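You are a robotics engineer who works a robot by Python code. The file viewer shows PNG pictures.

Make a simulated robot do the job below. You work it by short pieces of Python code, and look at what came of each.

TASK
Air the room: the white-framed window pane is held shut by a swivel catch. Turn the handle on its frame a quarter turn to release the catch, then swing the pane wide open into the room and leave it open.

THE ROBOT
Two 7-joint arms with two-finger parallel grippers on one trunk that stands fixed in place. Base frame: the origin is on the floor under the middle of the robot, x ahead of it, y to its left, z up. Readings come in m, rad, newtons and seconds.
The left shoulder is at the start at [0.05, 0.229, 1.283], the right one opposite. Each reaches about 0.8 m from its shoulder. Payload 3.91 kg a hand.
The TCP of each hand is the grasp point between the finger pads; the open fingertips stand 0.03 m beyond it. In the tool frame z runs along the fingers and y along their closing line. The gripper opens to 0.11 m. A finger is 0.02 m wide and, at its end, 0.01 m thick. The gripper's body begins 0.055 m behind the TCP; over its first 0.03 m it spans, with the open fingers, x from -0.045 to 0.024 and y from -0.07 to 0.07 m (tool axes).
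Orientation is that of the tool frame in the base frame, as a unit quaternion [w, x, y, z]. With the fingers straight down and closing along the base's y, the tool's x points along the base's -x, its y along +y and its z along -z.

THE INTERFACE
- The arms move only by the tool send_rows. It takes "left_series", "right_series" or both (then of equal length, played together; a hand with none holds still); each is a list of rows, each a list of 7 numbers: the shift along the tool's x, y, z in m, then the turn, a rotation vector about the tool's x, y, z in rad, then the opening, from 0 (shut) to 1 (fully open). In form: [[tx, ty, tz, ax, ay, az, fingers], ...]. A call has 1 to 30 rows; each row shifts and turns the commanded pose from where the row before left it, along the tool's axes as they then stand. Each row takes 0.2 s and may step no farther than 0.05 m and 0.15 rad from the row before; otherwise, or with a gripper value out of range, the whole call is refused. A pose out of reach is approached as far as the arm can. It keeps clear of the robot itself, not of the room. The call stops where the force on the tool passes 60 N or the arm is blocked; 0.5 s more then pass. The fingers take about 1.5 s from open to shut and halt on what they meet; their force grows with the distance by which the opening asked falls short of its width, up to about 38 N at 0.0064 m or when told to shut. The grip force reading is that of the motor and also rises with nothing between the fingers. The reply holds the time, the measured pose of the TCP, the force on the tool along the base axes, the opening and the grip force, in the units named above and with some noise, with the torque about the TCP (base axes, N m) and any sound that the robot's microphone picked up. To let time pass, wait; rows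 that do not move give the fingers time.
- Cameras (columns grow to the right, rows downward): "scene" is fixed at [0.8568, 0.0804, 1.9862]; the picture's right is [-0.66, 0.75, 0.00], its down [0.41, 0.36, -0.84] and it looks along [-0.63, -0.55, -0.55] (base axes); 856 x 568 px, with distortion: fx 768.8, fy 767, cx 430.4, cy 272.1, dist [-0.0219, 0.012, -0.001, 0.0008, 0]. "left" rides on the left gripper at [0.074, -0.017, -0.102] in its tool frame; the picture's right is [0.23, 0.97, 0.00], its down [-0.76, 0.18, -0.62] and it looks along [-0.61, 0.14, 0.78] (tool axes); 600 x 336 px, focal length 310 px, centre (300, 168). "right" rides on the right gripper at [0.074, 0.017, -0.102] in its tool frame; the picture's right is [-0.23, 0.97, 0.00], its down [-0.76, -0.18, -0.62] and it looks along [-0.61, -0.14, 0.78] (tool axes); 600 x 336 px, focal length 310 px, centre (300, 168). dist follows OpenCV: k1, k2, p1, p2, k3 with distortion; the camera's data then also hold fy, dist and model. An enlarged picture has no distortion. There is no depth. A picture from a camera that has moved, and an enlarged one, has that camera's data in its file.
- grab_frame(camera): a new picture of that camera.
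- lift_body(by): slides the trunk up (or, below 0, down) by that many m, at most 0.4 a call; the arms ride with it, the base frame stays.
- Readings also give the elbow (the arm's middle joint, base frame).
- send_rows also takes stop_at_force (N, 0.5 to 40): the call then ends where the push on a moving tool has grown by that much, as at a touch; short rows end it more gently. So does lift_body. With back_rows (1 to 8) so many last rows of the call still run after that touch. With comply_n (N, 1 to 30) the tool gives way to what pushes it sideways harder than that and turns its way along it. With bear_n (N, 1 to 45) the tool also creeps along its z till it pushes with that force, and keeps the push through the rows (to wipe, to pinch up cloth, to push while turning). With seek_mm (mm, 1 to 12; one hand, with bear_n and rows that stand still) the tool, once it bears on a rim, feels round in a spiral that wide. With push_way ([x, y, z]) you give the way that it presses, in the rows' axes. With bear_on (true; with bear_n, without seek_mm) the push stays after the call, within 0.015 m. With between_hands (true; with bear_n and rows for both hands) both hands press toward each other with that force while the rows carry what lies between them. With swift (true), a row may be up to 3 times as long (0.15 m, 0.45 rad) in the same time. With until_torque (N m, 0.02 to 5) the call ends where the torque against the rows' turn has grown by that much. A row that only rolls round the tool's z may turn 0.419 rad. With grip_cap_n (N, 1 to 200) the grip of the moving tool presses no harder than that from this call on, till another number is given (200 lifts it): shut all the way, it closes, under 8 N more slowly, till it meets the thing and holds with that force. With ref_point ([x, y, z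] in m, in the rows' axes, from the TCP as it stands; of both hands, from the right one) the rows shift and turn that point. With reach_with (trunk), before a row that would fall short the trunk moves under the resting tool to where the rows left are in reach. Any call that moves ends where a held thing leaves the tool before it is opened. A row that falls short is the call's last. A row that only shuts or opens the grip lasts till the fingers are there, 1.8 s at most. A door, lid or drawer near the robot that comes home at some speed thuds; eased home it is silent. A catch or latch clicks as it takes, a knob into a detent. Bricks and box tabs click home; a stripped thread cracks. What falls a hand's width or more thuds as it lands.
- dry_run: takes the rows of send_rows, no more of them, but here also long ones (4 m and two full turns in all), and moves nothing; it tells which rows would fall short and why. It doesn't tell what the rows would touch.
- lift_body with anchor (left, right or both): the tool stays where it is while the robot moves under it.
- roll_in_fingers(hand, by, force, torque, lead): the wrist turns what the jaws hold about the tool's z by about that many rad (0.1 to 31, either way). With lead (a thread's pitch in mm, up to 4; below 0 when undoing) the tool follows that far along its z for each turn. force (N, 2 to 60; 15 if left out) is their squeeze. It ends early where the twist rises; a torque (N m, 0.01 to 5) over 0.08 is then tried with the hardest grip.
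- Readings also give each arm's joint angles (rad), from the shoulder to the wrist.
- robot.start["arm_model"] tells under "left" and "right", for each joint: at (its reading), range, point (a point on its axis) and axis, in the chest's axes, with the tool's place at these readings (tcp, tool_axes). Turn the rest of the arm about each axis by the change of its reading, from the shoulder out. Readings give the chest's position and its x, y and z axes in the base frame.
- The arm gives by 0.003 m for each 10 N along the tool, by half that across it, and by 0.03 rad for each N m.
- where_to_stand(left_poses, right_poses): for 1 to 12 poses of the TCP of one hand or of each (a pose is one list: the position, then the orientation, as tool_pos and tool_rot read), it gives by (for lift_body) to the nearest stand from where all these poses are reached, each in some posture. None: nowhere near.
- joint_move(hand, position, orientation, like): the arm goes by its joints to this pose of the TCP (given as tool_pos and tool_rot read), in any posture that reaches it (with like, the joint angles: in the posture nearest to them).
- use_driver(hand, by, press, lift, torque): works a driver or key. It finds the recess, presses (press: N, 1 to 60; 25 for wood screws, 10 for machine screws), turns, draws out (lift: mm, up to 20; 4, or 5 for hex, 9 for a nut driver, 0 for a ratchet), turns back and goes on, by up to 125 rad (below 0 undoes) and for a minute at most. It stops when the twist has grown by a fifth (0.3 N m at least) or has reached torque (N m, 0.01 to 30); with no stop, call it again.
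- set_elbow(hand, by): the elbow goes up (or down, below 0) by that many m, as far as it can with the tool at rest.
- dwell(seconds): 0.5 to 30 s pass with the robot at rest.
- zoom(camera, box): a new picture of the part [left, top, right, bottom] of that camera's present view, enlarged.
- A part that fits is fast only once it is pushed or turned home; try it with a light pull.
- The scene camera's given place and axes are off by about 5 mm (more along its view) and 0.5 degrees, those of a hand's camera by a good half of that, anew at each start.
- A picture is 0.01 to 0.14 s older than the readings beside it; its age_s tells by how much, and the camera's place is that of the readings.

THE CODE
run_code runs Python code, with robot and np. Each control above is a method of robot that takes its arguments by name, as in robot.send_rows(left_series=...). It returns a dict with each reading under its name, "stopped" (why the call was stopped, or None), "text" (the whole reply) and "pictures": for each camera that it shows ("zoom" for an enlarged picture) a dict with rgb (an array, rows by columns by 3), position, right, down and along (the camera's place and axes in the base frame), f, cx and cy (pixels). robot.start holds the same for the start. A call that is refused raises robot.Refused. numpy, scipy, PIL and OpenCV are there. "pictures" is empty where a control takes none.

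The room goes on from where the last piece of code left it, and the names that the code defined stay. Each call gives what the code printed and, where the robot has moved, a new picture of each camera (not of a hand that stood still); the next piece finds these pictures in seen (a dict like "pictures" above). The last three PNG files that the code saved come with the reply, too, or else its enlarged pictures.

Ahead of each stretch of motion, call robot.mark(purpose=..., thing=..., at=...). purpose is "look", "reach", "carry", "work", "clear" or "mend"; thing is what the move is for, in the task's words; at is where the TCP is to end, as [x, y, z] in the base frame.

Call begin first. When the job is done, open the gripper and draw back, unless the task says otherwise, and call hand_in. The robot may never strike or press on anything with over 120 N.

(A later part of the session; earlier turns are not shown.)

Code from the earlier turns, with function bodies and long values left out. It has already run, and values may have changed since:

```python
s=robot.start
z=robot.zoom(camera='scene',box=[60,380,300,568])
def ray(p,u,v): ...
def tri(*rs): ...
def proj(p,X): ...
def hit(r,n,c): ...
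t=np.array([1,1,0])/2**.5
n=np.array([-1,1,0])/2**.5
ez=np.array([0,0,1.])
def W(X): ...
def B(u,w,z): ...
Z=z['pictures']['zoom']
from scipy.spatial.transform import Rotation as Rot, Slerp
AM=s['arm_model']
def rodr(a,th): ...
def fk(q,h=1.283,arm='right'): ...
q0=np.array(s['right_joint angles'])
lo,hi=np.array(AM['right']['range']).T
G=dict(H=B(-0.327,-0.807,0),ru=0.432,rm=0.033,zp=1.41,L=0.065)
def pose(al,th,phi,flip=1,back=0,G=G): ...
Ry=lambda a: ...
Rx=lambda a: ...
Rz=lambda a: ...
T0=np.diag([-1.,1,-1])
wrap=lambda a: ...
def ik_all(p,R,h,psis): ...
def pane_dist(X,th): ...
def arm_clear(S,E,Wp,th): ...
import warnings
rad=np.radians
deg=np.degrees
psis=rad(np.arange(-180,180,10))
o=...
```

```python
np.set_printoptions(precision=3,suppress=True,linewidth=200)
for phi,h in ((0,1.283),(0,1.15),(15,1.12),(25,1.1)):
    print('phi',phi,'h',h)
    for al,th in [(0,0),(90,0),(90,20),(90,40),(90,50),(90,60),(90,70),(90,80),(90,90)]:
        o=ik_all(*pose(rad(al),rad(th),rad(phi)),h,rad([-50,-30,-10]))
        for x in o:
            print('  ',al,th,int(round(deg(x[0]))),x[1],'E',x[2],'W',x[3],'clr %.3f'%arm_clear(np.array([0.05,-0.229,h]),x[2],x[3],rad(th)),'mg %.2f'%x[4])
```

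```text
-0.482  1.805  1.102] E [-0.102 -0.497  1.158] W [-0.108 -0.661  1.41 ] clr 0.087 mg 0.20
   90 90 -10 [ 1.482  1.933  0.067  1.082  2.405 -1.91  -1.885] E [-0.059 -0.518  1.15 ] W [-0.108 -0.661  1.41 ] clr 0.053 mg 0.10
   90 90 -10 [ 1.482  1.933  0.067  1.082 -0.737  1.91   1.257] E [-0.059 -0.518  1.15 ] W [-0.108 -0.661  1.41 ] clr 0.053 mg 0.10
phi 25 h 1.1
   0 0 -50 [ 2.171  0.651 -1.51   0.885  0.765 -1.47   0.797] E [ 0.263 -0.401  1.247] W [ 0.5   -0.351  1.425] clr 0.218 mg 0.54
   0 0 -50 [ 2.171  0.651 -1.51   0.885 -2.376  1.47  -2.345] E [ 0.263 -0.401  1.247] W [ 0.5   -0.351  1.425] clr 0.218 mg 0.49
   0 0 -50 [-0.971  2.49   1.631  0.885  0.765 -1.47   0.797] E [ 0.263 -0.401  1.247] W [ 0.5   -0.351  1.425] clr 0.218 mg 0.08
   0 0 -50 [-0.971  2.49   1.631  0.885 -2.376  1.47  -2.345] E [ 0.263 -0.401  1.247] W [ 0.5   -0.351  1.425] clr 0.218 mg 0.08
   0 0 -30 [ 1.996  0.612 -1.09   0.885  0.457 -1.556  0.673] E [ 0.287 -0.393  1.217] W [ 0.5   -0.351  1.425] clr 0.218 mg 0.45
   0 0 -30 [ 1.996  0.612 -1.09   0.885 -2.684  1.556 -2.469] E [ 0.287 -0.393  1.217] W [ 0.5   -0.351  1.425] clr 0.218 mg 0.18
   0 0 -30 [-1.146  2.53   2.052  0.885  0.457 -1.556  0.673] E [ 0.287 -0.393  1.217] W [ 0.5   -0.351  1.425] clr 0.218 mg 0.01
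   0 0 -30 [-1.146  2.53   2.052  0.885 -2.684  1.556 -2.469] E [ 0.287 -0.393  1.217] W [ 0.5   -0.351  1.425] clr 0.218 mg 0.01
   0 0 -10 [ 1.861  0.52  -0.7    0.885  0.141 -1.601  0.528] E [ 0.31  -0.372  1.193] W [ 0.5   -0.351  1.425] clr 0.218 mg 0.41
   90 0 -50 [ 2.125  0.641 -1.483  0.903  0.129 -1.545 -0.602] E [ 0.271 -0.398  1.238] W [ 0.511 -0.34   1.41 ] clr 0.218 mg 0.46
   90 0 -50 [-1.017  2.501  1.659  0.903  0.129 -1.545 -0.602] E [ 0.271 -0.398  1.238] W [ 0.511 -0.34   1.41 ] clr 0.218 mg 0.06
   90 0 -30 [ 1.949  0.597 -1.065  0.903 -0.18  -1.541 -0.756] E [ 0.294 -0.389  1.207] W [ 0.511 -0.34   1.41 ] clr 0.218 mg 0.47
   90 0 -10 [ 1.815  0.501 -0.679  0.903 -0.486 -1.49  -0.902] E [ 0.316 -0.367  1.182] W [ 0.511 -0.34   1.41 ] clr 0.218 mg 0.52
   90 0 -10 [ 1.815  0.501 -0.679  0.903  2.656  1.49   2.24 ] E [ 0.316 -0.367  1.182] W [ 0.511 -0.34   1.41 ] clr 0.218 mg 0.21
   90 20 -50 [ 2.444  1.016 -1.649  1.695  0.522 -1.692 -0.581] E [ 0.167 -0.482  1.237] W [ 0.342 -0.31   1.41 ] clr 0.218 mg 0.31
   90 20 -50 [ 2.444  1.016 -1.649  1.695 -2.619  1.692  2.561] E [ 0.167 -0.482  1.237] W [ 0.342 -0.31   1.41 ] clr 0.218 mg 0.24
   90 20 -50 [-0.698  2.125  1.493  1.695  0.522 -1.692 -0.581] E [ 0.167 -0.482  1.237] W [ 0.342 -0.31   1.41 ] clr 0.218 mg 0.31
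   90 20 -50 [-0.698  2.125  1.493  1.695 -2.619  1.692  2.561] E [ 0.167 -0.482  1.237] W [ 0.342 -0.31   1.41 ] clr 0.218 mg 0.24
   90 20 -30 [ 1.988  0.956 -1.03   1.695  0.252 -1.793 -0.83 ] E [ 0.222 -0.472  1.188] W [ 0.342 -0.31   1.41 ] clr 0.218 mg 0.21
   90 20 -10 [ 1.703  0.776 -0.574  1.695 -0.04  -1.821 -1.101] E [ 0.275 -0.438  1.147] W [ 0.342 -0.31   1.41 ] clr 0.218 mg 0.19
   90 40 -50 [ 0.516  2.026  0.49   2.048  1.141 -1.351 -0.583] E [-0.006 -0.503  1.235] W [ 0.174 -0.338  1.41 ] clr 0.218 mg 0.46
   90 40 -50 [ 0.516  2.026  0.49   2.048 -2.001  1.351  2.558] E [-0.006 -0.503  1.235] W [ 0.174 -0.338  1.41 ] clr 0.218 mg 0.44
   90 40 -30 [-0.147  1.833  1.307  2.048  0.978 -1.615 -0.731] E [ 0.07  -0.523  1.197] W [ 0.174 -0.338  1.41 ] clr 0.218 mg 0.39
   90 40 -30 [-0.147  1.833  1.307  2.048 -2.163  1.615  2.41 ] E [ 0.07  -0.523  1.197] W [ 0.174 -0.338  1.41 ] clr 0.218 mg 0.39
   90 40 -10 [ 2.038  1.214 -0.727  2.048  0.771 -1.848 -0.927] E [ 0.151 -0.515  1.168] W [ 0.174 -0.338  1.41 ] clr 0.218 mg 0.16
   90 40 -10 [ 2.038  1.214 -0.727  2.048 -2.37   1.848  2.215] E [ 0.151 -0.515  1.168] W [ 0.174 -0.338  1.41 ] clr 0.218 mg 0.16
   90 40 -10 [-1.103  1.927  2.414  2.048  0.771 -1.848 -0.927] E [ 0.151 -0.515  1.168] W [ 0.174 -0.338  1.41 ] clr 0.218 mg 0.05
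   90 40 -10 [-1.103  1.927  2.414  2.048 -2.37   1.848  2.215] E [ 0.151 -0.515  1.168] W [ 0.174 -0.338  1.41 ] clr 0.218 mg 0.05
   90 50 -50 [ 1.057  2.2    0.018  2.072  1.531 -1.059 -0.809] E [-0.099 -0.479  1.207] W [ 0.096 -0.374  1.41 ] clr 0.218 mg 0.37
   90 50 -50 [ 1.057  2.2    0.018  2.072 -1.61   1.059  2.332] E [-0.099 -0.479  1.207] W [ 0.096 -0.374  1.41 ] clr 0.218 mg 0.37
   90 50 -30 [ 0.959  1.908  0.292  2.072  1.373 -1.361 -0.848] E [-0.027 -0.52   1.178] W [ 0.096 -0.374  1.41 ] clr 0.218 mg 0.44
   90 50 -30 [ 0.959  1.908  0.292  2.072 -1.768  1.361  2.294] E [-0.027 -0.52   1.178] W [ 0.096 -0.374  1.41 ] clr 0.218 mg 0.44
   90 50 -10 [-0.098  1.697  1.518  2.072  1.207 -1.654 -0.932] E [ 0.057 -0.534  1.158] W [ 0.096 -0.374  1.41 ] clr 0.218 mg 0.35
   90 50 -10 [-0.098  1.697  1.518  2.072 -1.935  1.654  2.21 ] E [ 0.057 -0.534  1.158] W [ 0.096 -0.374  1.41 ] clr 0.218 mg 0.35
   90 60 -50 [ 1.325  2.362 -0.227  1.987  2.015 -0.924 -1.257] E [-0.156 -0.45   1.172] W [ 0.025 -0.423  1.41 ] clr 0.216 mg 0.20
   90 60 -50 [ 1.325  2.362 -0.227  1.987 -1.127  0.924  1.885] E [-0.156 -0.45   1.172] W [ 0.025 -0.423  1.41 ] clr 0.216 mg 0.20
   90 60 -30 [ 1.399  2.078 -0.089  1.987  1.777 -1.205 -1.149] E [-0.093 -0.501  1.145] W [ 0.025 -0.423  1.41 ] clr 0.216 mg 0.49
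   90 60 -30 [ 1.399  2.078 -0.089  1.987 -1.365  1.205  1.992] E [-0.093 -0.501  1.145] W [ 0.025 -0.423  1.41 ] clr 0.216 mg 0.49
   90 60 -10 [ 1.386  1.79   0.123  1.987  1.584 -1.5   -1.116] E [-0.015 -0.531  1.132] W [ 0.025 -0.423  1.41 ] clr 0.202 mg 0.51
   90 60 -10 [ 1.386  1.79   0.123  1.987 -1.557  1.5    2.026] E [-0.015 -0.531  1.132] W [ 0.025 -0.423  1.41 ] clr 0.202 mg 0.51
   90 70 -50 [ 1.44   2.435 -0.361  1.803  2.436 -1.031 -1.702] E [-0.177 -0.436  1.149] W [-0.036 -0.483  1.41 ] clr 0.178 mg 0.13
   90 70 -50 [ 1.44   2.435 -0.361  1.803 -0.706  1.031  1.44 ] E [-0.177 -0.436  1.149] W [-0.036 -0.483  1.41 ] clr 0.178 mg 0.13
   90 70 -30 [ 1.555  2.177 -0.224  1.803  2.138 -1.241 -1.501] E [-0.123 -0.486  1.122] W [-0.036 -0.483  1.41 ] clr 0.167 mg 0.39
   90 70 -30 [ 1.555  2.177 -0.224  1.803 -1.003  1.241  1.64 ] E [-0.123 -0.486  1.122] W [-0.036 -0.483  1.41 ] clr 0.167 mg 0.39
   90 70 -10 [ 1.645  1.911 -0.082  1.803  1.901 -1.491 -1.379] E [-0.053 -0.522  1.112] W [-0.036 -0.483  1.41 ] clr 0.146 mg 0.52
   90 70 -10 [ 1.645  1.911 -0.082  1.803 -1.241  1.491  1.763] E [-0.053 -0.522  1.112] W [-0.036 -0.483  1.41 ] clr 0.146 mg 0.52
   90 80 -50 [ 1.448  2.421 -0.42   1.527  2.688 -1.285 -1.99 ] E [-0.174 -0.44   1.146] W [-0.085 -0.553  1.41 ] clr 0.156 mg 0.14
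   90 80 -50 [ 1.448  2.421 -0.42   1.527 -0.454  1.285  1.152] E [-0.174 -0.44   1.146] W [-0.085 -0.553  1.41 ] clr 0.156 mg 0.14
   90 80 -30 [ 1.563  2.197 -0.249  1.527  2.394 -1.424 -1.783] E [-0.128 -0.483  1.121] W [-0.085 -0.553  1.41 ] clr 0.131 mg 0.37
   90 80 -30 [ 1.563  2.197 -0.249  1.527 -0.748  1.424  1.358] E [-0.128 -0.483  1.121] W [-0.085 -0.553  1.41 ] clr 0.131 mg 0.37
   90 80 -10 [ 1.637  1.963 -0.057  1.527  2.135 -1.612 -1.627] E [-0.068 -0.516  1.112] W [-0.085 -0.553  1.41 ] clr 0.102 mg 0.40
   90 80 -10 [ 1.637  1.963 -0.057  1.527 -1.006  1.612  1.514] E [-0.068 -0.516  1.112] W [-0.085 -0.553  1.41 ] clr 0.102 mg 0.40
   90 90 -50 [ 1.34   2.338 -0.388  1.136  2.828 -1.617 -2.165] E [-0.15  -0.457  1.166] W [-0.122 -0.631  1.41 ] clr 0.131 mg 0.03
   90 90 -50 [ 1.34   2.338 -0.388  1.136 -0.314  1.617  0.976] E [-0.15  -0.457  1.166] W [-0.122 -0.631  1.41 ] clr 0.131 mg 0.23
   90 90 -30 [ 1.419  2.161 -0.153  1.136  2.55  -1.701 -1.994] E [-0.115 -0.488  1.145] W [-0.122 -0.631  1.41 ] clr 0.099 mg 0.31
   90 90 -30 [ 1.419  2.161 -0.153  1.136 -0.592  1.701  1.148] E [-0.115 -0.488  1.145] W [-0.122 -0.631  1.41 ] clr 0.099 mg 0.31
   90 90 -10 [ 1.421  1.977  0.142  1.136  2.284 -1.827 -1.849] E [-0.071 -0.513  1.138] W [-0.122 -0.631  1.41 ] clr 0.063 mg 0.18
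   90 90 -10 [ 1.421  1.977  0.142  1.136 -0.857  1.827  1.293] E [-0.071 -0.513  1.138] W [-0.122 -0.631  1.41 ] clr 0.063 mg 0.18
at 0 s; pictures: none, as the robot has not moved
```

```python
np.set_printoptions(precision=2,suppress=True,linewidth=200)
for phi,h in ((0,1.283),(0,1.18)):
    print('phi',phi,'h',h)
    for al,th in [(0,0),(90,0),(90,20),(90,40),(90,50),(90,60),(90,70),(90,80),(90,90)]:
        o=ik_all(*pose(rad(al),rad(th),rad(phi)),h,rad([-60,-35,-10]))
        for x in o:
            if x[1][5]>0: continue
            print(al,th,int(round(deg(x[0]))),x[1],'E',x[2],'clr %.3f'%arm_clear(np.array([0.05,-0.229,h]),x[2],x[3],rad(th)),'mg %.2f'%x[4])
```

```text
phi 0 h 1.283
0 0 -60 [ 1.66  1.02 -1.49  1.59  0.08 -1.36  1.42] E [ 0.23 -0.48  1.3 ] clr 0.236 mg 0.64
0 0 -35 [ 1.17  0.89 -0.78  1.59 -0.15 -1.35  1.1 ] E [ 0.24 -0.46  1.22] clr 0.236 mg 0.66
0 0 -10 [ 0.95  0.63 -0.32  1.59 -0.37 -1.27  0.78] E [ 0.27 -0.41  1.15] clr 0.236 mg 0.74
90 0 -60 [ 1.93  1.18 -1.62  1.67  0.24 -1.3  -0.27] E [ 0.18 -0.51  1.33] clr 0.236 mg 0.71
90 0 -35 [ 1.26  1.05 -0.72  1.67  0.03 -1.35 -0.6 ] E [ 0.21 -0.49  1.25] clr 0.236 mg 0.66
90 0 -10 [ 1.02  0.76 -0.23  1.67 -0.18 -1.32 -0.94] E [ 0.25 -0.44  1.18] clr 0.236 mg 0.69
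90 20 -60 [ 0.41  1.67  0.02  2.21  0.48 -1.12 -0.31] E [ 0.06 -0.54  1.32] clr 0.236 mg 0.30
90 20 -35 [ 0.58  1.29  0.06  2.21  0.43 -1.3  -0.69] E [ 0.11 -0.53  1.22] clr 0.236 mg 0.30
90 20 -10 [ 0.68  0.91  0.18  2.21  0.32 -1.44 -1.07] E [ 0.18 -0.48  1.15] clr 0.236 mg 0.30
90 40 -60 [ 1.66  2.17 -1.03  2.44  1.17 -0.6  -0.8 ] E [-0.11 -0.5   1.28] clr 0.236 mg 0.07
90 40 -35 [-0.71  1.1   1.6   2.44  1.19 -0.99 -1.02] E [-0.03 -0.51  1.19] clr 0.236 mg 0.07
90 40 -35 [ 2.43  2.04 -1.54  2.44  1.19 -0.99 -1.02] E [-0.03 -0.51  1.19] clr 0.236 mg 0.07
90 40 -10 [ 0.09  1.    1.07  2.44  1.12 -1.37 -1.2 ] E [ 0.07 -0.5   1.13] clr 0.236 mg 0.07
90 50 -60 [ 1.78  2.41 -1.06  2.39  2.05 -0.55 -1.64] E [-0.17 -0.45  1.25] clr 0.236 mg 0.13
90 50 -35 [-0.82  0.89  1.86  2.39  1.75 -0.94 -1.45] E [-0.09 -0.48  1.16] clr 0.236 mg 0.13
90 50 -35 [ 2.32  2.25 -1.28  2.39  1.75 -0.94 -1.45] E [-0.09 -0.48  1.16] clr 0.236 mg 0.13
90 50 -10 [-0.17  0.94  1.51  2.39  1.59 -1.35 -1.4 ] E [ 0.02 -0.49  1.12] clr 0.236 mg 0.13
90 60 -60 [ 1.85  2.55 -1.08  2.23  2.6  -0.84 -2.17] E [-0.19 -0.42  1.22] clr 0.216 mg 0.02
90 60 -35 [-0.84  0.77  1.99  2.23  2.21 -1.1  -1.82] E [-0.11 -0.46  1.15] clr 0.216 mg 0.28
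90 60 -35 [ 2.3   2.37 -1.16  2.23  2.21 -1.1  -1.82] E [-0.11 -0.46  1.15] clr 0.216 mg 0.19
90 60 -10 [-0.3   0.89  1.78  2.23  1.97 -1.45 -1.61] E [-0.01 -0.48  1.11] clr 0.203 mg 0.28
90 60 -10 [ 2.85  2.25 -1.36  2.23  1.97 -1.45 -1.61] E [-0.01 -0.48  1.11] clr 0.203 mg 0.12
90 70 -35 [-0.86  0.75  2.06  2.    2.49 -1.37 -2.04] E [-0.12 -0.45  1.15] clr 0.170 mg 0.29
90 70 -35 [ 2.28  2.4  -1.09  2.    2.49 -1.37 -2.04] E [-0.12 -0.45  1.15] clr 0.170 mg 0.17
90 70 -10 [-0.38  0.9   1.94  2.    2.24 -1.63 -1.77] E [-0.02 -0.48  1.12] clr 0.140 mg 0.38
90 70 -10 [ 2.76  2.24 -1.2   2.    2.24 -1.63 -1.77] E [-0.02 -0.48  1.12] clr 0.140 mg 0.21
90 80 -35 [-0.91  0.8   2.11  1.7   2.66 -1.65 -2.16] E [-0.12 -0.46  1.17] clr 0.133 mg 0.20
90 80 -35 [ 2.23  2.34 -1.03  1.7   2.66 -1.65 -2.16] E [-0.12 -0.46  1.17] clr 0.133 mg 0.20
90 80 -10 [-0.47  0.96  2.06  1.7   2.42 -1.84 -1.88] E [-0.03 -0.49  1.14] clr 0.085 mg 0.16
90 80 -10 [ 2.67  2.18 -1.08  1.7   2.42 -1.84 -1.88] E [-0.03 -0.49  1.14] clr 0.085 mg 0.16
90 90 -35 [-1.01  0.92  2.18  1.33  2.77 -1.97 -2.23] E [-0.1  -0.49  1.2 ] clr 0.093 mg 0.04
90 90 -35 [ 2.13  2.22 -0.96  1.33  2.77 -1.97 -2.23] E [-0.1  -0.49  1.2 ] clr 0.093 mg 0.04
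phi 0 h 1.18
0 0 -60 [ 1.96  0.95 -1.61  1.47  0.27 -1.34  1.26] E [ 0.23 -0.47  1.25] clr 0.236 mg 0.67
0 0 -35 [ 1.51  0.86 -0.92  1.47  0.01 -1.38  0.97] E [ 0.26 -0.45  1.18] clr 0.236 mg 0.63
0 0 -10 [ 1.27  0.64 -0.43  1.47 -0.25 -1.35  0.67] E [ 0.3  -0.41  1.12] clr 0.236 mg 0.66
90 0 -60 [ 2.25  1.04 -1.78  1.47  0.44 -1.27 -0.43] E [ 0.19 -0.49  1.29] clr 0.236 mg 0.72
90 0 -60 [-0.89  2.1   1.36  1.47  0.44 -1.27 -0.43] E [ 0.19 -0.49  1.29] clr 0.236 mg 0.26
90 0 -35 [ 1.71  0.99 -0.99  1.47  0.2  -1.36 -0.72] E [ 0.23 -0.48  1.22] clr 0.236 mg 0.65
90 0 -10 [ 1.42  0.77 -0.43  1.47 -0.07 -1.38 -1.02] E [ 0.28 -0.44  1.16] clr 0.236 mg 0.63
90 20 -60 [ 0.03  1.87  0.6   1.99  0.79 -1.11 -0.45] E [ 0.06 -0.52  1.28] clr 0.236 mg 0.52
90 20 -35 [ 1.69  1.33 -0.85  1.99  0.65 -1.36 -0.75] E [ 0.13 -0.53  1.2 ] clr 0.236 mg 0.52
90 20 -10 [ 1.23  1.01 -0.17  1.99  0.46 -1.56 -1.07] E [ 0.21 -0.49  1.14] clr 0.236 mg 0.45
90 40 -60 [ 1.23  2.13 -0.43  2.2   1.51 -0.68 -0.91] E [-0.09 -0.5   1.25] clr 0.236 mg 0.32
90 40 -35 [ 1.77  1.8  -0.72  2.2   1.37 -1.07 -0.97] E [-0.01 -0.53  1.18] clr 0.236 mg 0.32
90 40 -10 [ 0.57  1.34  0.71  2.2   1.21 -1.45 -1.09] E [ 0.09 -0.53  1.14] clr 0.236 mg 0.32
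90 50 -60 [ 1.44  2.32 -0.6   2.15  2.21 -0.64 -1.55] E [-0.15 -0.46  1.22] clr 0.236 mg 0.25
90 50 -35 [ 1.86  2.02 -0.73  2.15  1.84 -0.99 -1.32] E [-0.07 -0.51  1.16] clr 0.236 mg 0.36
90 50 -10 [-0.26  1.32  1.66  2.15  1.62 -1.37 -1.25] E [ 0.03 -0.53  1.12] clr 0.236 mg 0.36
90 50 -10 [ 2.88  1.82 -1.48  2.15  1.62 -1.37 -1.25] E [ 0.03 -0.53  1.12] clr 0.236 mg 0.09
90 60 -60 [ 1.55  2.43 -0.7   2.01  2.71 -0.86 -2.04] E [-0.18 -0.44  1.2 ] clr 0.216 mg 0.14
90 60 -35 [ 1.91  2.15 -0.73  2.01  2.28 -1.09 -1.68] E [-0.11 -0.5   1.14] clr 0.216 mg 0.41
90 60 -10 [-0.59  1.23  2.08  2.01  1.98 -1.41 -1.47] E [-0.01 -0.53  1.11] clr 0.200 mg 0.49
90 60 -10 [ 2.55  1.91 -1.06  2.01  1.98 -1.41 -1.47] E [-0.01 -0.53  1.11] clr 0.200 mg 0.42
90 70 -35 [ 1.91  2.2  -0.71  1.8   2.56 -1.32 -1.92] E [-0.12 -0.49  1.14] clr 0.167 mg 0.30
90 70 -10 [-0.74  1.18  2.27  1.8   2.26 -1.55 -1.66] E [-0.03 -0.52  1.11] clr 0.139 mg 0.29
90 70 -10 [ 2.4   1.96 -0.87  1.8   2.26 -1.55 -1.66] E [-0.03 -0.52  1.11] clr 0.139 mg 0.45
90 80 -35 [ 1.85  2.17 -0.67  1.5   2.74 -1.61 -2.06] E [-0.11 -0.49  1.15] clr 0.124 mg 0.13
90 80 -10 [-0.9   1.2   2.45  1.5   2.45 -1.77 -1.8 ] E [-0.04 -0.52  1.13] clr 0.084 mg 0.12
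90 80 -10 [ 2.24  1.94 -0.69  1.5   2.45 -1.77 -1.8 ] E [-0.04 -0.52  1.13] clr 0.084 mg 0.24
90 90 -35 [ 1.67  2.09 -0.53  1.11  2.86 -1.94 -2.14] E [-0.1  -0.5   1.18] clr 0.081 mg 0.01
at 0 s; pictures: none, as the robot has not moved
```

```python
def track(q,poses,h,k0=0.0):
    out=[];q=q.copy();mid=(lo+hi)/2
    for p,R in poses:
        for it in range(12):
            pp,RR,pts,axs=fk(q,h)
            e=np.r_[p-pp,Rot.from_matrix(R@RR.T).as_rotvec()]
            if it>0 and np.linalg.norm(e)<1e-4: break
            J=np.r_[np.cross(axs,pp-pts).T,axs.T]
            free=np.ones(7)
            for rep in range(3):
                Jf=J*free
                Jp=Jf.T@np.linalg.inv(Jf@Jf.T+1e-5*np.eye(6))
                dq=Jp@e
                if it==0: dq+=free*((np.eye(7)-Jp@Jf)@(k0*(mid-q)*free))
                bad=((q+dq>hi)|(q+dq<lo))&(free>0)
                if not bad.any(): break
                free[bad]=0
            q=np.clip(q+np.clip(dq,-.2,.2),lo,hi)
        out.append((q.copy(),pts[3],pts[5],np.linalg.norm(e)))
    return out
seq=[(a,0) for a in range(0,91,10)]+[(90,x) for x in np.arange(2.5,90.1,2.5)]
for phi in (0,10,20):
  for h in (1.283,1.22,1.15,1.08):
    for ps in (-50,-25,0):
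        o=[x for x in ik_all(*pose(0,0,rad(phi)),h,[rad(ps)]) if x[1][5]<0 and x[1][1]<1.57]
        if not o: continue
        line=f'{phi} {h} {ps}:'
        for k0 in (0,0.1):
            tr=track(o[0][1],[pose(rad(a),rad(b),rad(phi)) for a,b in seq],h,k0)
            S=np.array([0.05,-0.229,h])
            fail=[b for (a,b),x in zip(seq,tr) if x[3]>3e-3]
            cl=[arm_clear(S,x[1],x[2],rad(b)) for (a,b),x in zip(seq,tr)]
            line+=f' | fail {fail[:1]} clr70 {cl[-9]:.3f} clr80 {cl[-5]:.3f} clr90 {cl[-1]:.3f} q80 {tr[-5][0][:3]}'
        print(line.replace('np.float64',''))
```

```text
0 1.283 -50: | fail [] clr70 0.170 clr80 0.127 clr90 0.082 q80 [ 2.29  2.32 -1.03] | fail [] clr70 0.164 clr80 0.106 clr90 0.078 q80 [ 2.49  2.24 -1.05]
0 1.283 -25: | fail [] clr70 0.174 clr80 0.140 clr90 0.101 q80 [ 2.14  2.38 -1.04] | fail [] clr70 0.164 clr80 0.106 clr90 0.078 q80 [ 2.49  2.24 -1.05]
0 1.283 0: | fail [] clr70 0.174 clr80 0.140 clr90 0.101 q80 [ 2.14  2.38 -1.04] | fail [] clr70 0.164 clr80 0.106 clr90 0.078 q80 [ 2.49  2.24 -1.05]
0 1.22 -50: | fail [] clr70 0.143 clr80 0.079 clr90 0.062 q80 [ 2.52  2.01 -0.92] | fail [] clr70 0.156 clr80 0.094 clr90 0.061 q80 [ 2.36  2.07 -0.87]
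0 1.22 -25: | fail [] clr70 0.163 clr80 0.115 clr90 0.061 q80 [ 2.16  2.15 -0.83] | fail [] clr70 0.156 clr80 0.094 clr90 0.061 q80 [ 2.36  2.07 -0.87]
0 1.22 0: | fail [] clr70 0.169 clr80 0.125 clr90 0.077 q80 [ 2.04  2.22 -0.83] | fail [] clr70 0.156 clr80 0.094 clr90 0.061 q80 [ 2.36  2.07 -0.87]
0 1.15 -50: | fail [] clr70 0.115 clr80 0.042 clr90 0.051 q80 [ 2.83  1.68 -0.97] | fail [] clr70 0.145 clr80 0.072 clr90 0.051 q80 [ 2.13  1.83 -0.5 ]
0 1.15 -25: | fail [] clr70 0.139 clr80 0.067 clr90 0.062 q80 [ 2.19  1.8  -0.52] | fail [] clr70 0.145 clr80 0.072 clr90 0.051 q80 [ 2.13  1.83 -0.5 ]
0 1.15 0: | fail [] clr70 0.152 clr80 0.095 clr90 0.063 q80 [ 1.92  1.95 -0.47] | fail [(85.0)] clr70 0.075 clr80 0.033 clr90 0.000 q80 [0.21 1.48 1.72]
0 1.08 -50: | fail [(80.0)] clr70 0.105 clr80 0.034 clr90 0.000 q80 [ 2.96  1.46 -1.05] | fail [(80.0)] clr70 0.079 clr80 0.028 clr90 0.000 q80 [ 2.7   1.44 -0.73]
0 1.08 -25: | fail [(80.0)] clr70 0.099 clr80 0.029 clr90 0.000 q80 [ 2.72  1.44 -0.76] | fail [(80.0)] clr70 0.079 clr80 0.028 clr90 0.000 q80 [ 2.7   1.44 -0.73]
0 1.08 0: | fail [(80.0)] clr70 0.076 clr80 0.028 clr90 0.000 q80 [ 2.71  1.44 -0.74] | fail [(80.0)] clr70 0.079 clr80 0.028 clr90 0.000 q80 [ 2.7   1.44 -0.73]
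10 1.283 -50: | fail [(40.0)] clr70 0.171 clr80 0.130 clr90 0.089 q80 [ 2.34  2.36 -0.99] | fail [(40.0)] clr70 0.170 clr80 0.116 clr90 0.058 q80 [ 2.46  2.3  -0.99]
10 1.283 -25: | fail [(40.0)] clr70 0.177 clr80 0.149 clr90 0.116 q80 [ 2.15  2.45 -1.  ] | fail [(40.0)] clr70 0.170 clr80 0.116 clr90 0.058 q80 [ 2.46  2.3  -0.99]
10 1.283 0: | fail [(40.0)] clr70 0.177 clr80 0.148 clr90 0.115 q80 [ 2.15  2.45 -1.  ] | fail [(40.0)] clr70 0.083 clr80 0.052 clr90 0.060 q80 [-0.11  1.03  2.01]
10 1.22 -50: | fail [] clr70 0.135 clr80 0.069 clr90 0.048 q80 [ 2.67  1.99 -0.92] | fail [] clr70 0.162 clr80 0.103 clr90 0.040 q80 [ 2.34  2.12 -0.81]
10 1.22 -25: | fail [] clr70 0.163 clr80 0.115 clr90 0.065 q80 [ 2.23  2.18 -0.8 ] | fail [] clr70 0.162 clr80 0.103 clr90 0.040 q80 [ 2.34  2.12 -0.81]
10 1.22 0: | fail [] clr70 0.171 clr80 0.131 clr90 0.089 q80 [ 2.07  2.27 -0.79] | fail [] clr70 0.082 clr80 0.040 clr90 0.039 q80 [-0.03  1.25  1.97]
10 1.15 -50: | fail [(82.5)] clr70 0.112 clr80 0.040 clr90 0.000 q80 [ 2.96  1.68 -1.03] | fail [(85.0)] clr70 0.081 clr80 0.033 clr90 0.000 q80 [0.26 1.48 1.73]
10 1.15 -25: | fail [] clr70 0.134 clr80 0.063 clr90 0.046 q80 [ 2.32  1.79 -0.54] | fail [(85.0)] clr70 0.082 clr80 0.033 clr90 0.000 q80 [0.26 1.48 1.73]
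10 1.15 0: | fail [] clr70 0.153 clr80 0.099 clr90 0.047 q80 [ 1.97  1.98 -0.45] | fail [(85.0)] clr70 0.082 clr80 0.033 clr90 0.000 q80 [0.26 1.48 1.73]
10 1.08 -50: | fail [(80.0)] clr70 0.105 clr80 0.034 clr90 0.000 q80 [ 2.97  1.46 -1.01] | fail [(80.0)] clr70 0.079 clr80 0.029 clr90 0.000 q80 [ 2.71  1.44 -0.7 ]
10 1.08 -25: | fail [(80.0)] clr70 0.100 clr80 0.031 clr90 0.000 q80 [ 2.81  1.45 -0.83] | fail [(80.0)] clr70 0.079 clr80 0.029 clr90 0.000 q80 [ 2.71  1.44 -0.7 ]
10 1.08 0: | fail [(80.0)] clr70 0.079 clr80 0.029 clr90 0.000 q80 [ 2.72  1.44 -0.71] | fail [(80.0)] clr70 0.079 clr80 0.029 clr90 0.000 q80 [ 2.7   1.44 -0.69]
20 1.283 -50: | fail [(37.5)] clr70 0.178 clr80 0.152 clr90 0.123 q80 [ 2.2   2.49 -0.95] | fail [(37.5)] clr70 0.174 clr80 0.128 clr90 0.071 q80 [ 2.43  2.37 -0.94]
20 1.283 -25: | fail [(37.5)] clr70 0.178 clr80 0.152 clr90 0.123 q80 [ 2.21  2.49 -0.95] | fail [(37.5)] clr70 0.174 clr80 0.128 clr90 0.071 q80 [ 2.43  2.37 -0.94]
20 1.283 0: | fail [(37.5)] clr70 0.178 clr80 0.152 clr90 0.123 q80 [ 2.21  2.49 -0.95] | fail [(37.5)] clr70 0.078 clr80 0.042 clr90 0.037 q80 [-0.01  1.04  2.01]
20 1.22 -50: | fail [] clr70 0.124 clr80 0.056 clr90 0.030 q80 [ 2.87  1.95 -0.97] | fail [(37.5)] clr70 0.085 clr80 0.039 clr90 0.032 q80 [-0.01  1.25  2.01]
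20 1.22 -25: | fail [] clr70 0.159 clr80 0.109 clr90 0.060 q80 [ 2.34  2.16 -0.77] | fail [] clr70 0.085 clr80 0.040 clr90 0.032 q80 [-0.02  1.24  2.01]
20 1.22 0: | fail [] clr70 0.172 clr80 0.134 clr90 0.096 q80 [ 2.12  2.3  -0.75] | fail [] clr70 0.085 clr80 0.040 clr90 0.032 q80 [-0.02  1.25  2.01]
20 1.15 -50: | fail [(82.5)] clr70 0.110 clr80 0.041 clr90 0.000 q80 [ 2.96  1.68 -0.99] | fail [(85.0)] clr70 0.087 clr80 0.035 clr90 0.000 q80 [0.15 1.48 1.86]
20 1.15 -25: | fail [] clr70 0.126 clr80 0.055 clr90 0.027 q80 [ 2.49  1.75 -0.61] | fail [(85.0)] clr70 0.087 clr80 0.035 clr90 0.000 q80 [0.16 1.48 1.86]
20 1.15 0: | fail [] clr70 0.153 clr80 0.100 clr90 0.051 q80 [ 2.02  1.99 -0.43] | fail [(85.0)] clr70 0.087 clr80 0.035 clr90 0.000 q80 [0.16 1.48 1.85]
20 1.08 -50: | fail [(80.0)] clr70 0.105 clr80 0.034 clr90 0.000 q80 [ 2.95  1.46 -0.97] | fail [(80.0)] clr70 0.084 clr80 0.030 clr90 0.000 q80 [ 2.77  1.45 -0.74]
20 1.08 -25: | fail [(77.5)] clr70 0.101 clr80 0.031 clr90 0.000 q80 [ 2.7   1.48 -0.72] | fail [(80.0)] clr70 0.084 clr80 0.030 clr90 0.000 q80 [ 2.77  1.45 -0.75]
20 1.08 0: | fail [(80.0)] clr70 0.084 clr80 0.030 clr90 0.000 q80 [ 2.77  1.45 -0.75] | fail [(80.0)] clr70 0.083 clr80 0.030 clr90 0.000 q80 [ 2.77  1.45 -0.74]
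at 0 s; pictures: none, as the robot has not moved
```

```python
def quat(R):
    x,y,z_,w=Rot.from_matrix(R).as_quat();return [float(w),float(x),float(y),float(z_)]
def mat(q): return Rot.from_quat([q[1],q[2],q[3],q[0]]).as_matrix()
G['L']=0.07
ps=[pose(0,0,0,back=0.1)]+[pose(rad(a),rad(b),0) for a,b in [(0,0),(90,0),(90,20),(90,35),(90,42),(90,50),(90,65),(90,80),(90,88)]]
print(robot.where_to_stand(right_poses=[list(map(float,p))+quat(R) for p,R in ps])['text'])
np.set_printoptions(precision=3,suppress=True,linewidth=200)
for psi in (-25,-5):
  for x in ik_all(*ps[0],1.283,[rad(psi)]):
    print(psi,x[1],x[2])
    for f in np.linspace(0,1,11):
        p,R,pts,_=fk(q0+(x[1]-q0)*f)
        print('   %.1f'%f,'tcp',p,'uwz',W(p),'z',R[:,2],'E',pts[3],'W',pts[5])
```

```text
by: 0.0
-25 [ 0.945  0.783 -0.546  1.961 -0.303 -1.634  0.925] [ 0.244 -0.44   1.164]
   0.0 tcp [ 0.305 -0.371  1.528] uwz [-0.046 -0.478  1.528] z [-0.001  0.    -1.   ] E [ 0.14  -0.165  1.573] W [ 0.306 -0.371  1.718]
   0.1 tcp [ 0.291 -0.507  1.48 ] uwz [-0.153 -0.564  1.48 ] z [-0.086 -0.269 -0.959] E [ 0.192 -0.199  1.558] W [ 0.307 -0.456  1.663]
   0.2 tcp [ 0.222 -0.616  1.468] uwz [-0.279 -0.593  1.468] z [-0.329 -0.529 -0.782] E [ 0.239 -0.232  1.53 ] W [ 0.284 -0.516  1.617]
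   0.3 tcp [ 0.138 -0.675  1.51 ] uwz [-0.38  -0.575  1.51 ] z [-0.598 -0.682 -0.422] E [ 0.278 -0.263  1.491] W [ 0.251 -0.546  1.59 ]
   0.4 tcp [ 0.087 -0.678  1.598] uwz [-0.418 -0.541  1.598] z [-0.719 -0.691  0.072] E [ 0.307 -0.293  1.446] W [ 0.224 -0.546  1.585]
   0.5 tcp [ 0.105 -0.633  1.697] uwz [-0.373 -0.522  1.697] z [-0.584 -0.592  0.555] E [ 0.325 -0.321  1.395] W [ 0.216 -0.521  1.592]
   0.6 tcp [ 0.196 -0.564  1.76 ] uwz [-0.26  -0.538  1.76 ] z [-0.212 -0.466  0.859] E [ 0.331 -0.348  1.342] W [ 0.237 -0.476  1.597]
   0.7 tcp [ 0.331 -0.493  1.751] uwz [-0.115 -0.583  1.751] z [ 0.253 -0.391  0.885] E [ 0.325 -0.373  1.289] W [ 0.283 -0.419  1.583]
   0.8 tcp [ 0.461 -0.439  1.662] uwz [ 0.015 -0.636  1.662] z [ 0.629 -0.415  0.657] E [ 0.308 -0.397  1.24 ] W [ 0.341 -0.361  1.537]
   0.9 tcp [ 0.542 -0.41   1.512] uwz [ 0.094 -0.673  1.512] z [ 0.787 -0.535  0.307] E [ 0.28  -0.419  1.198] W [ 0.393 -0.308  1.454]
   1.0 tcp [ 0.551 -0.402  1.34 ] uwz [ 0.105 -0.674  1.34 ] z [ 0.707 -0.707  0.   ] E [ 0.244 -0.44   1.164] W [ 0.417 -0.268  1.34 ]
-25 [ 0.945  0.783 -0.546  1.961  2.838  1.634 -2.216] [ 0.244 -0.44   1.164]
   0.0 tcp [ 0.305 -0.371  1.528] uwz [-0.046 -0.478  1.528] z [-0.001  0.    -1.   ] E [ 0.14  -0.165  1.573] W [ 0.306 -0.371  1.718]
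   0.1 tcp [ 0.321 -0.429  1.475] uwz [-0.077 -0.53   1.475] z [ 0.073  0.143 -0.987] E [ 0.192 -0.199  1.558] W [ 0.307 -0.456  1.663]
   0.2 tcp [ 0.319 -0.488  1.432] uwz [-0.119 -0.57   1.432] z [ 0.18   0.148 -0.972] E [ 0.239 -0.232  1.53 ] W [ 0.284 -0.516  1.617]
   0.3 tcp [ 0.301 -0.545  1.407] uwz [-0.172 -0.598  1.407] z [ 0.261  0.007 -0.965] E [ 0.278 -0.263  1.491] W [ 0.251 -0.546  1.591]
   0.4 tcp [ 0.274 -0.593  1.407] uwz [-0.226 -0.613  1.407] z [ 0.264 -0.246 -0.933] E [ 0.307 -0.293  1.446] W [ 0.224 -0.546  1.585]
   0.5 tcp [ 0.252 -0.624  1.436] uwz [-0.263 -0.62   1.436] z [ 0.19  -0.542 -0.819] E [ 0.325 -0.321  1.395] W [ 0.216 -0.521  1.592]
   0.6 tcp [ 0.256 -0.628  1.485] uwz [-0.263 -0.625  1.485] z [ 0.102 -0.801 -0.59 ] E [ 0.331 -0.348  1.342] W [ 0.237 -0.476  1.597]
   0.7 tcp [ 0.3   -0.601  1.53 ] uwz [-0.213 -0.637  1.53 ] z [ 0.092 -0.955 -0.282] E [ 0.325 -0.373  1.289] W [ 0.283 -0.419  1.583]
   0.8 tcp [ 0.383 -0.546  1.537] uwz [-0.115 -0.657  1.537] z [ 0.222 -0.975  0.001] E [ 0.308 -0.397  1.24 ] W [ 0.341 -0.36   1.537]
   0.9 tcp [ 0.481 -0.474  1.477] uwz [ 0.005 -0.676  1.477] z [ 0.467 -0.876  0.123] E [ 0.28  -0.419  1.198] W [ 0.393 -0.308  1.453]
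   1.0 tcp [ 0.551 -0.402  1.34 ] uwz [ 0.105 -0.674  1.34 ] z [ 0.707 -0.707 -0.   ] E [ 0.244 -0.44   1.164] W [ 0.416 -0.268  1.34 ]
-5 [ 0.805  0.52  -0.258  1.961 -0.494 -1.519  0.654] [ 0.259 -0.379  1.109]
   0.0 tcp [ 0.305 -0.371  1.528] uwz [-0.046 -0.478  1.528] z [-0.001  0.    -1.   ] E [ 0.14  -0.165  1.573] W [ 0.306 -0.371  1.718]
   0.1 tcp [ 0.3   -0.495  1.479] uwz [-0.138 -0.563  1.479] z [-0.115 -0.278 -0.953] E [ 0.196 -0.191  1.554] W [ 0.322 -0.442  1.66 ]
   0.2 tcp [ 0.25  -0.597  1.465] uwz [-0.246 -0.599  1.465] z [-0.352 -0.542 -0.763] E [ 0.246 -0.215  1.523] W [ 0.317 -0.495  1.61 ]
   0.3 tcp [ 0.189 -0.659  1.5  ] uwz [-0.332 -0.6    1.5  ] z [-0.58  -0.709 -0.402] E [ 0.289 -0.239  1.482] W [ 0.299 -0.524  1.577]
   0.4 tcp [ 0.158 -0.674  1.573] uwz [-0.365 -0.588  1.573] z [-0.655 -0.753  0.067] E [ 0.321 -0.262  1.431] W [ 0.282 -0.531  1.56 ]
   0.5 tcp [ 0.182 -0.649  1.652] uwz [-0.33  -0.587  1.652] z [-0.503 -0.7    0.507] E [ 0.341 -0.284  1.376] W [ 0.277 -0.516  1.556]
   0.6 tcp [ 0.26  -0.598  1.699] uwz [-0.239 -0.607  1.699] z [-0.159 -0.611  0.776] E [ 0.349 -0.304  1.317] W [ 0.29  -0.482  1.552]
   0.7 tcp [ 0.369 -0.538  1.689] uwz [-0.119 -0.642  1.689] z [ 0.251 -0.545  0.8  ] E [ 0.345 -0.324  1.258] W [ 0.322 -0.435  1.537]
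   0.8 tcp [ 0.473 -0.481  1.614] uwz [-0.006 -0.675  1.614] z [ 0.583 -0.54   0.607] E [ 0.327 -0.343  1.202] W [ 0.363 -0.379  1.498]
   0.9 tcp [ 0.54  -0.436  1.489] uwz [ 0.074 -0.69   1.489] z [ 0.741 -0.601  0.299] E [ 0.298 -0.361  1.151] W [ 0.399 -0.322  1.432]
   1.0 tcp [ 0.551 -0.402  1.34 ] uwz [ 0.105 -0.674  1.34 ] z [ 0.707 -0.707  0.   ] E [ 0.259 -0.379  1.109] W [ 0.416 -0.268  1.34 ]
-5 [ 0.805  0.52  -0.258  1.961  2.648  1.519 -2.487] [ 0.259 -0.379  1.109]
   0.0 tcp [ 0.305 -0.371  1.528] uwz [-0.046 -0.478  1.528] z [-0.001  0.    -1.   ] E [ 0.14  -0.165  1.573] W [ 0.306 -0.371  1.718]
   0.1 tcp [ 0.33  -0.42   1.472] uwz [-0.064 -0.53   1.472] z [ 0.039  0.117 -0.992] E [ 0.196 -0.191  1.554] W [ 0.322 -0.442  1.66 ]
   0.2 tcp [ 0.337 -0.471  1.423] uwz [-0.094 -0.571  1.423] z [ 0.108  0.125 -0.986] E [ 0.246 -0.215  1.523] W [ 0.317 -0.495  1.61 ]
   0.3 tcp [ 0.331 -0.522  1.389] uwz [-0.135 -0.603  1.389] z [ 0.165  0.013 -0.986] E [ 0.289 -0.239  1.482] W [ 0.299 -0.524  1.577]
   0.4 tcp [ 0.315 -0.569  1.377] uwz [-0.179 -0.625  1.377] z [ 0.174 -0.198 -0.965] E [ 0.321 -0.262  1.431] W [ 0.282 -0.531  1.56 ]
   0.5 tcp [ 0.302 -0.604  1.389] uwz [-0.213 -0.641  1.389] z [ 0.133 -0.463 -0.877] E [ 0.341 -0.284  1.376] W [ 0.277 -0.516  1.556]
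   0.6 tcp [ 0.306 -0.618  1.421] uwz [-0.221 -0.654  1.421] z [ 0.083 -0.718 -0.691] E [ 0.349 -0.304  1.317] W [ 0.29  -0.482  1.552]
   0.7 tcp [ 0.339 -0.605  1.456] uwz [-0.188 -0.668  1.456] z [ 0.093 -0.9   -0.425] E [ 0.345 -0.324  1.258] W [ 0.322 -0.434  1.537]
   0.8 tcp [ 0.404 -0.562  1.469] uwz [-0.112 -0.683  1.469] z [ 0.216 -0.965 -0.151] E [ 0.327 -0.343  1.202] W [ 0.363 -0.379  1.498]
   0.9 tcp [ 0.484 -0.491  1.436] uwz [-0.005 -0.69   1.436] z [ 0.447 -0.894  0.021] E [ 0.298 -0.361  1.151] W [ 0.399 -0.321  1.432]
   1.0 tcp [ 0.551 -0.402  1.34 ] uwz [ 0.105 -0.674  1.34 ] z [ 0.707 -0.707 -0.   ] E [ 0.259 -0.379  1.109] W [ 0.416 -0.268  1.34 ]
at 0 s; pictures: scene
```

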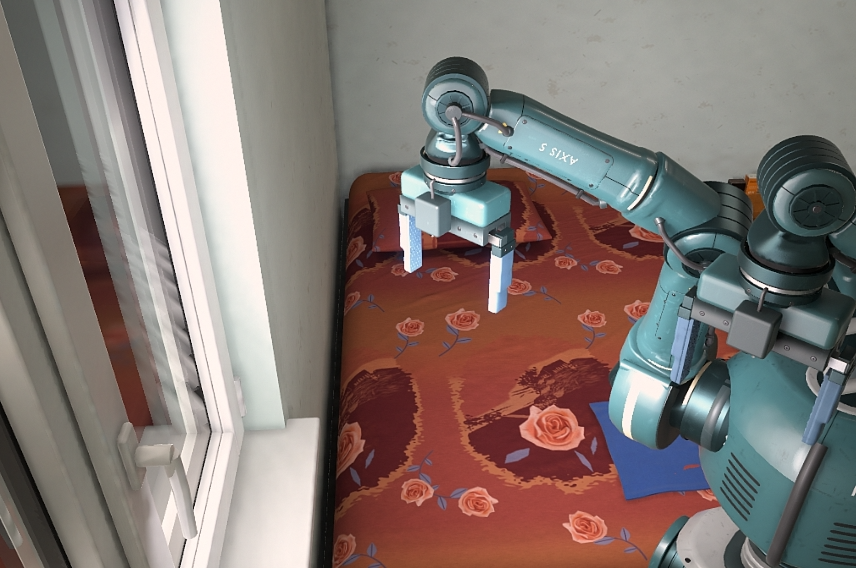

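```python
from scipy.optimize import minimize
qT=[x for x in ik_all(*pose(0,0,0,back=0.11),1.283,[rad(-20)]) if x[1][5]<0][0][1]
print(qT)
def seg(qa,qb,N=13):
    F=[fk(qa+(qb-qa)*f) for f in np.linspace(0,1,N)]
    P=np.array([f[0] for f in F]);L=np.linalg.norm(np.diff(P,axis=0),axis=1).sum()
    A=sum(np.arccos(np.clip((np.trace(F[i][1].T@F[i+1][1])-1)/2,-1,1)) for i in range(N-1))
    d=P[-1]-P[0];ss=np.clip((P-P[0])@d/(d@d+1e-9),0,1);dev=np.linalg.norm(P-P[0]-ss[:,None]*d,axis=1).max()
    Wp=np.array([f[2][5] for f in F])
    LH=np.linspace([0.284,-0.054,1.5],[0.284,-0.054,1.72],5)
    dl=min(np.linalg.norm(X[:,None]-LH[None],axis=2).min() for X in (P,Wp,(P+Wp)/2))
    return L,A,dev,(P@n).min(),min(P[0,2],P[-1,2])-P[:,2].min(),dl
print(seg(q0,qT))
def cost(v):
    c=0
    for a,b in ((q0,v),(v,qT)):
        L,A,dev,wm,sink,dl=seg(a,b,9)
        c+=L+0.08*A+20*max(0,dev-0.15)**2*10+200*max(0,-0.68-wm)**2+200*max(0,sink-0.03)**2+200*max(0,0.23-dl)**2+0.03*np.abs(b-a).max()
    return c
rng=np.random.default_rng(0);res=[]
for i in range(5):
    v=(q0+qT)/2+rng.normal(0,0.6,7)*(i>0)
    r=minimize(cost,np.clip(v,lo+.1,hi-.1),bounds=list(zip(lo+.1,hi-.1)),method='L-BFGS-B',options=dict(maxiter=40))
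    res.append(r);p,R,pts,_=fk(r.x)
    print(round(r.fun,3),r.x,p,R[:,2],pts[3],np.array(seg(q0,r.x)),np.array(seg(r.x,qT)))
```

```text
[ 0.894  0.714 -0.467  1.992 -0.363 -1.641  0.848]
(np.float64(1.3410373170400738), np.float64(5.496369635850357), np.float64(0.3734659501612365), np.float64(-0.6714181437851087), np.float64(0.0), np.float64(0.2762545382008229))
1.312 [ 1.461 -0.301  0.873  1.134 -0.342  1.43   0.809] [ 0.447 -0.379  1.535] [-0.626 -0.411  0.662] [ 0.35  -0.152  1.263] [ 0.297  2.444  0.108 -0.584  0.035  0.317] [ 0.47   2.614  0.127 -0.685  0.     0.289]
1.312 [ 1.461 -0.301  0.873  1.133 -0.339  1.434  0.809] [ 0.447 -0.379  1.535] [-0.629 -0.412  0.659] [ 0.35  -0.152  1.263] [ 0.296  2.439  0.108 -0.584  0.035  0.317] [ 0.471  2.619  0.128 -0.685  0.     0.289]
1.277 [ 0.969 -0.301  0.768  1.469 -0.473  0.988  0.692] [ 0.498 -0.399  1.416] [-0.097 -0.355  0.93 ] [ 0.306 -0.15   1.125] [ 0.405  3.162  0.146 -0.634  0.     0.317] [ 0.335  1.897  0.123 -0.681  0.     0.29 ]
1.312 [ 1.482 -0.301  0.899  1.137 -0.361  1.434  0.83 ] [ 0.442 -0.384  1.538] [-0.638 -0.409  0.653] [ 0.351 -0.152  1.269] [ 0.292  2.428  0.108 -0.584  0.035  0.317] [ 0.477  2.622  0.128 -0.685  0.     0.289]
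1.312 [ 1.461 -0.301  0.873  1.134 -0.343  1.429  0.809] [ 0.447 -0.38   1.535] [-0.626 -0.411  0.663] [ 0.35  -0.152  1.263] [ 0.297  2.445  0.108 -0.584  0.035  0.317] [ 0.47   2.613  0.127 -0.685  0.     0.289]
at 0 s; pictures: none, as the robot has not moved
```

```python
import time
def fkb(Q,h=1.283):
    Q=np.atleast_2d(Q);N=len(Q)
    Rs=Rot.from_euler('YXZ',-Q[:,:3]).as_matrix()
    R4=Rs@Rot.from_euler('Y',-Q[:,3:4]).as_matrix()
    Rt=R4@Rot.from_euler('ZYZ',-Q[:,4:]).as_matrix()@T0
    E=np.array([0.05,-0.229,h])+Rs@np.array([0.02,0,-0.31]);Wp=E+R4@np.array([-0.02,0,-0.30])
    return Wp+0.19*Rt[:,:,2],Rt,E,Wp
LH=np.linspace([0.284,-0.054,1.5],[0.284,-0.054,1.72],5)
def seg(qa,qb,N=13):
    P,Rt,E,Wp=fkb(np.linspace(qa,qb,N));L=np.linalg.norm(np.diff(P,axis=0),axis=1).sum()
    A=np.arccos(np.clip(((Rt[1:]*Rt[:-1]).sum((1,2))-1)/2,-1,1)).sum()
    d=P[-1]-P[0];ss=np.clip((P-P[0])@d/(d@d+1e-9),0,1);dev=np.linalg.norm(P-P[0]-ss[:,None]*d,axis=1).max()
    dl=min(np.linalg.norm(X[:,None]-LH[None],axis=2).min() for X in (P,Wp,(P+Wp)/2,E,(E+Wp)/2))
    return L,A,dev,(P@n).min(),min(P[0,2],P[-1,2])-P[:,2].min(),dl
def cost(v,qT,wa):
    c=0
    for a,b in ((q0,v),(v,qT)):
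        L,A,dev,wm,sink,dl=seg(a,b,11)
        c+=L+wa*A+200*max(0,dev-0.16)**2+400*max(0,-0.67-wm)**2+200*max(0,sink-0.03)**2+300*max(0,0.2-dl)**2+0.03*np.abs(b-a).max()
    return c
l2=lo+.1;l2[1]=0.0
t0=time.time();res=[]
for i in range(14):
    v=(q0+qT)/2+rng.normal(0,0.9,7)*(i>0)
    r=minimize(cost,np.clip(v,l2,hi-.1),args=(qT,0.2),bounds=list(zip(l2,hi-.1)),method='L-BFGS-B',options=dict(maxiter=60))
    res.append(r)
    if time.time()-t0>40: break
for r in sorted(res,key=lambda r:r.fun):
    p,R,pts,_=fk(r.x)
    print(round(r.fun,3),r.x,p,R[:,2],pts[3],np.array(seg(q0,r.x)),np.array(seg(r.x,qT)))
```

```text
2.407 [ 2.605  0.     1.772  1.077 -1.071  1.675  0.871] [ 0.157 -0.556  1.663] [-0.952 -0.307  0.021] [ 0.212 -0.249  1.547] [ 0.307  1.831  0.058 -0.506  0.002  0.182] [ 0.868  2.978  0.166 -0.679  0.     0.208]
2.407 [ 2.604  0.     1.754  1.076 -1.044  1.623  0.797] [ 0.156 -0.565  1.664] [-0.938 -0.347  0.016] [ 0.212 -0.249  1.547] [ 0.313  1.877  0.058 -0.51   0.002  0.182] [ 0.861  2.943  0.166 -0.679  0.     0.208]
2.409 [ 2.612  0.     1.854  1.058 -1.17   1.888  0.931] [ 0.168 -0.52   1.659] [-0.987 -0.159  0.026] [ 0.211 -0.248  1.548] [ 0.278  1.755  0.058 -0.492  0.002  0.182] [ 0.895  3.034  0.165 -0.679  0.     0.207]
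2.425 [ 2.581  0.     1.481  1.293 -0.976  0.635  0.841] [ 0.145 -0.686  1.687] [-0.533 -0.818  0.218] [ 0.213 -0.249  1.546] [ 0.422  2.477  0.067 -0.587  0.004  0.182] [ 0.775  2.599  0.154 -0.674  0.     0.207]
2.427 [ 2.575  0.     1.423  1.284 -0.847  0.362  0.565] [ 0.174 -0.701  1.704] [-0.319 -0.914  0.25 ] [ 0.214 -0.249  1.546] [ 0.435  2.772  0.07  -0.619  0.003  0.182] [ 0.742  2.397  0.14  -0.675  0.     0.207]
2.43 [ 2.572  0.     1.391  1.3   -0.779  0.199  0.352] [ 0.188 -0.707  1.71 ] [-0.195 -0.941  0.275] [ 0.214 -0.249  1.546] [ 0.441  2.991  0.072 -0.633  0.003  0.182] [ 0.727  2.225  0.133 -0.675  0.     0.207]
2.435 [ 2.544  0.017  1.272  1.485 -0.603 -0.586 -0.38 ] [ 0.235 -0.701  1.698] [ 0.342 -0.857  0.385] [ 0.219 -0.253  1.542] [ 0.462  3.901  0.08  -0.662  0.005  0.182] [ 0.667  1.489  0.109 -0.671  0.     0.21 ]
2.435 [ 2.566  0.     1.306  1.418 -0.709 -0.303 -0.097] [ 0.216 -0.708  1.707] [ 0.158 -0.928  0.337] [ 0.214 -0.248  1.546] [ 0.452  3.588  0.075 -0.653  0.004  0.182] [ 0.694  1.746  0.118 -0.672  0.     0.207]
2.436 [ 2.445  0.091  1.206  1.59  -0.443 -0.957 -0.751] [ 0.25  -0.697  1.665] [ 0.515 -0.74   0.433] [ 0.242 -0.276  1.523] [ 0.484  4.315  0.084 -0.67   0.011  0.181] [ 0.623  1.112  0.106 -0.67   0.     0.227]
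2.621 [0.746 0.801 0.003 1.423 0.644 1.907 0.132] [ 0.302 -0.465  1.411] [-0.811  0.178  0.557] [ 0.211 -0.452  1.138] [ 0.512  2.211  0.162 -0.55   0.03   0.169] [ 0.545  3.11   0.164 -0.681  0.     0.29 ]
2.705 [ 1.34   0.424  1.064  1.316 -1.309  1.907  0.879] [ 0.363 -0.498  1.493] [0.138 0.741 0.658] [ 0.32  -0.372  1.229] [ 0.418  3.194  0.163 -0.609  0.041  0.165] [ 0.577  2.398  0.167 -0.685  0.     0.29 ]
2.724 [ 1.309  0.368  0.2    1.128 -0.541  1.907  0.391] [ 0.402 -0.303  1.503] [-0.587  0.749  0.307] [ 0.333 -0.344  1.227] [ 0.541  2.408  0.172 -0.515  0.017  0.163] [ 0.491  2.857  0.172 -0.683  0.     0.276]
2.737 [ 1.339  0.384 -0.017  1.058 -0.321  1.904  0.118] [ 0.408 -0.283  1.507] [-0.706  0.631  0.32 ] [ 0.334 -0.345  1.236] [ 0.569  2.255  0.173 -0.515  0.01   0.165] [ 0.496  2.97   0.174 -0.683  0.     0.26 ]
3.938 [ 1.008  2.466 -0.703  2.413 -0.365  1.907 -0.671] [ 0.082 -0.323  1.275] [-0.413  0.456 -0.788] [-0.14  -0.433  1.421] [ 0.981  3.338  0.209 -0.512  0.     0.183] [ 0.705  4.153  0.165 -0.664  0.009  0.249]
at 0 s; pictures: none, as the robot has not moved
```

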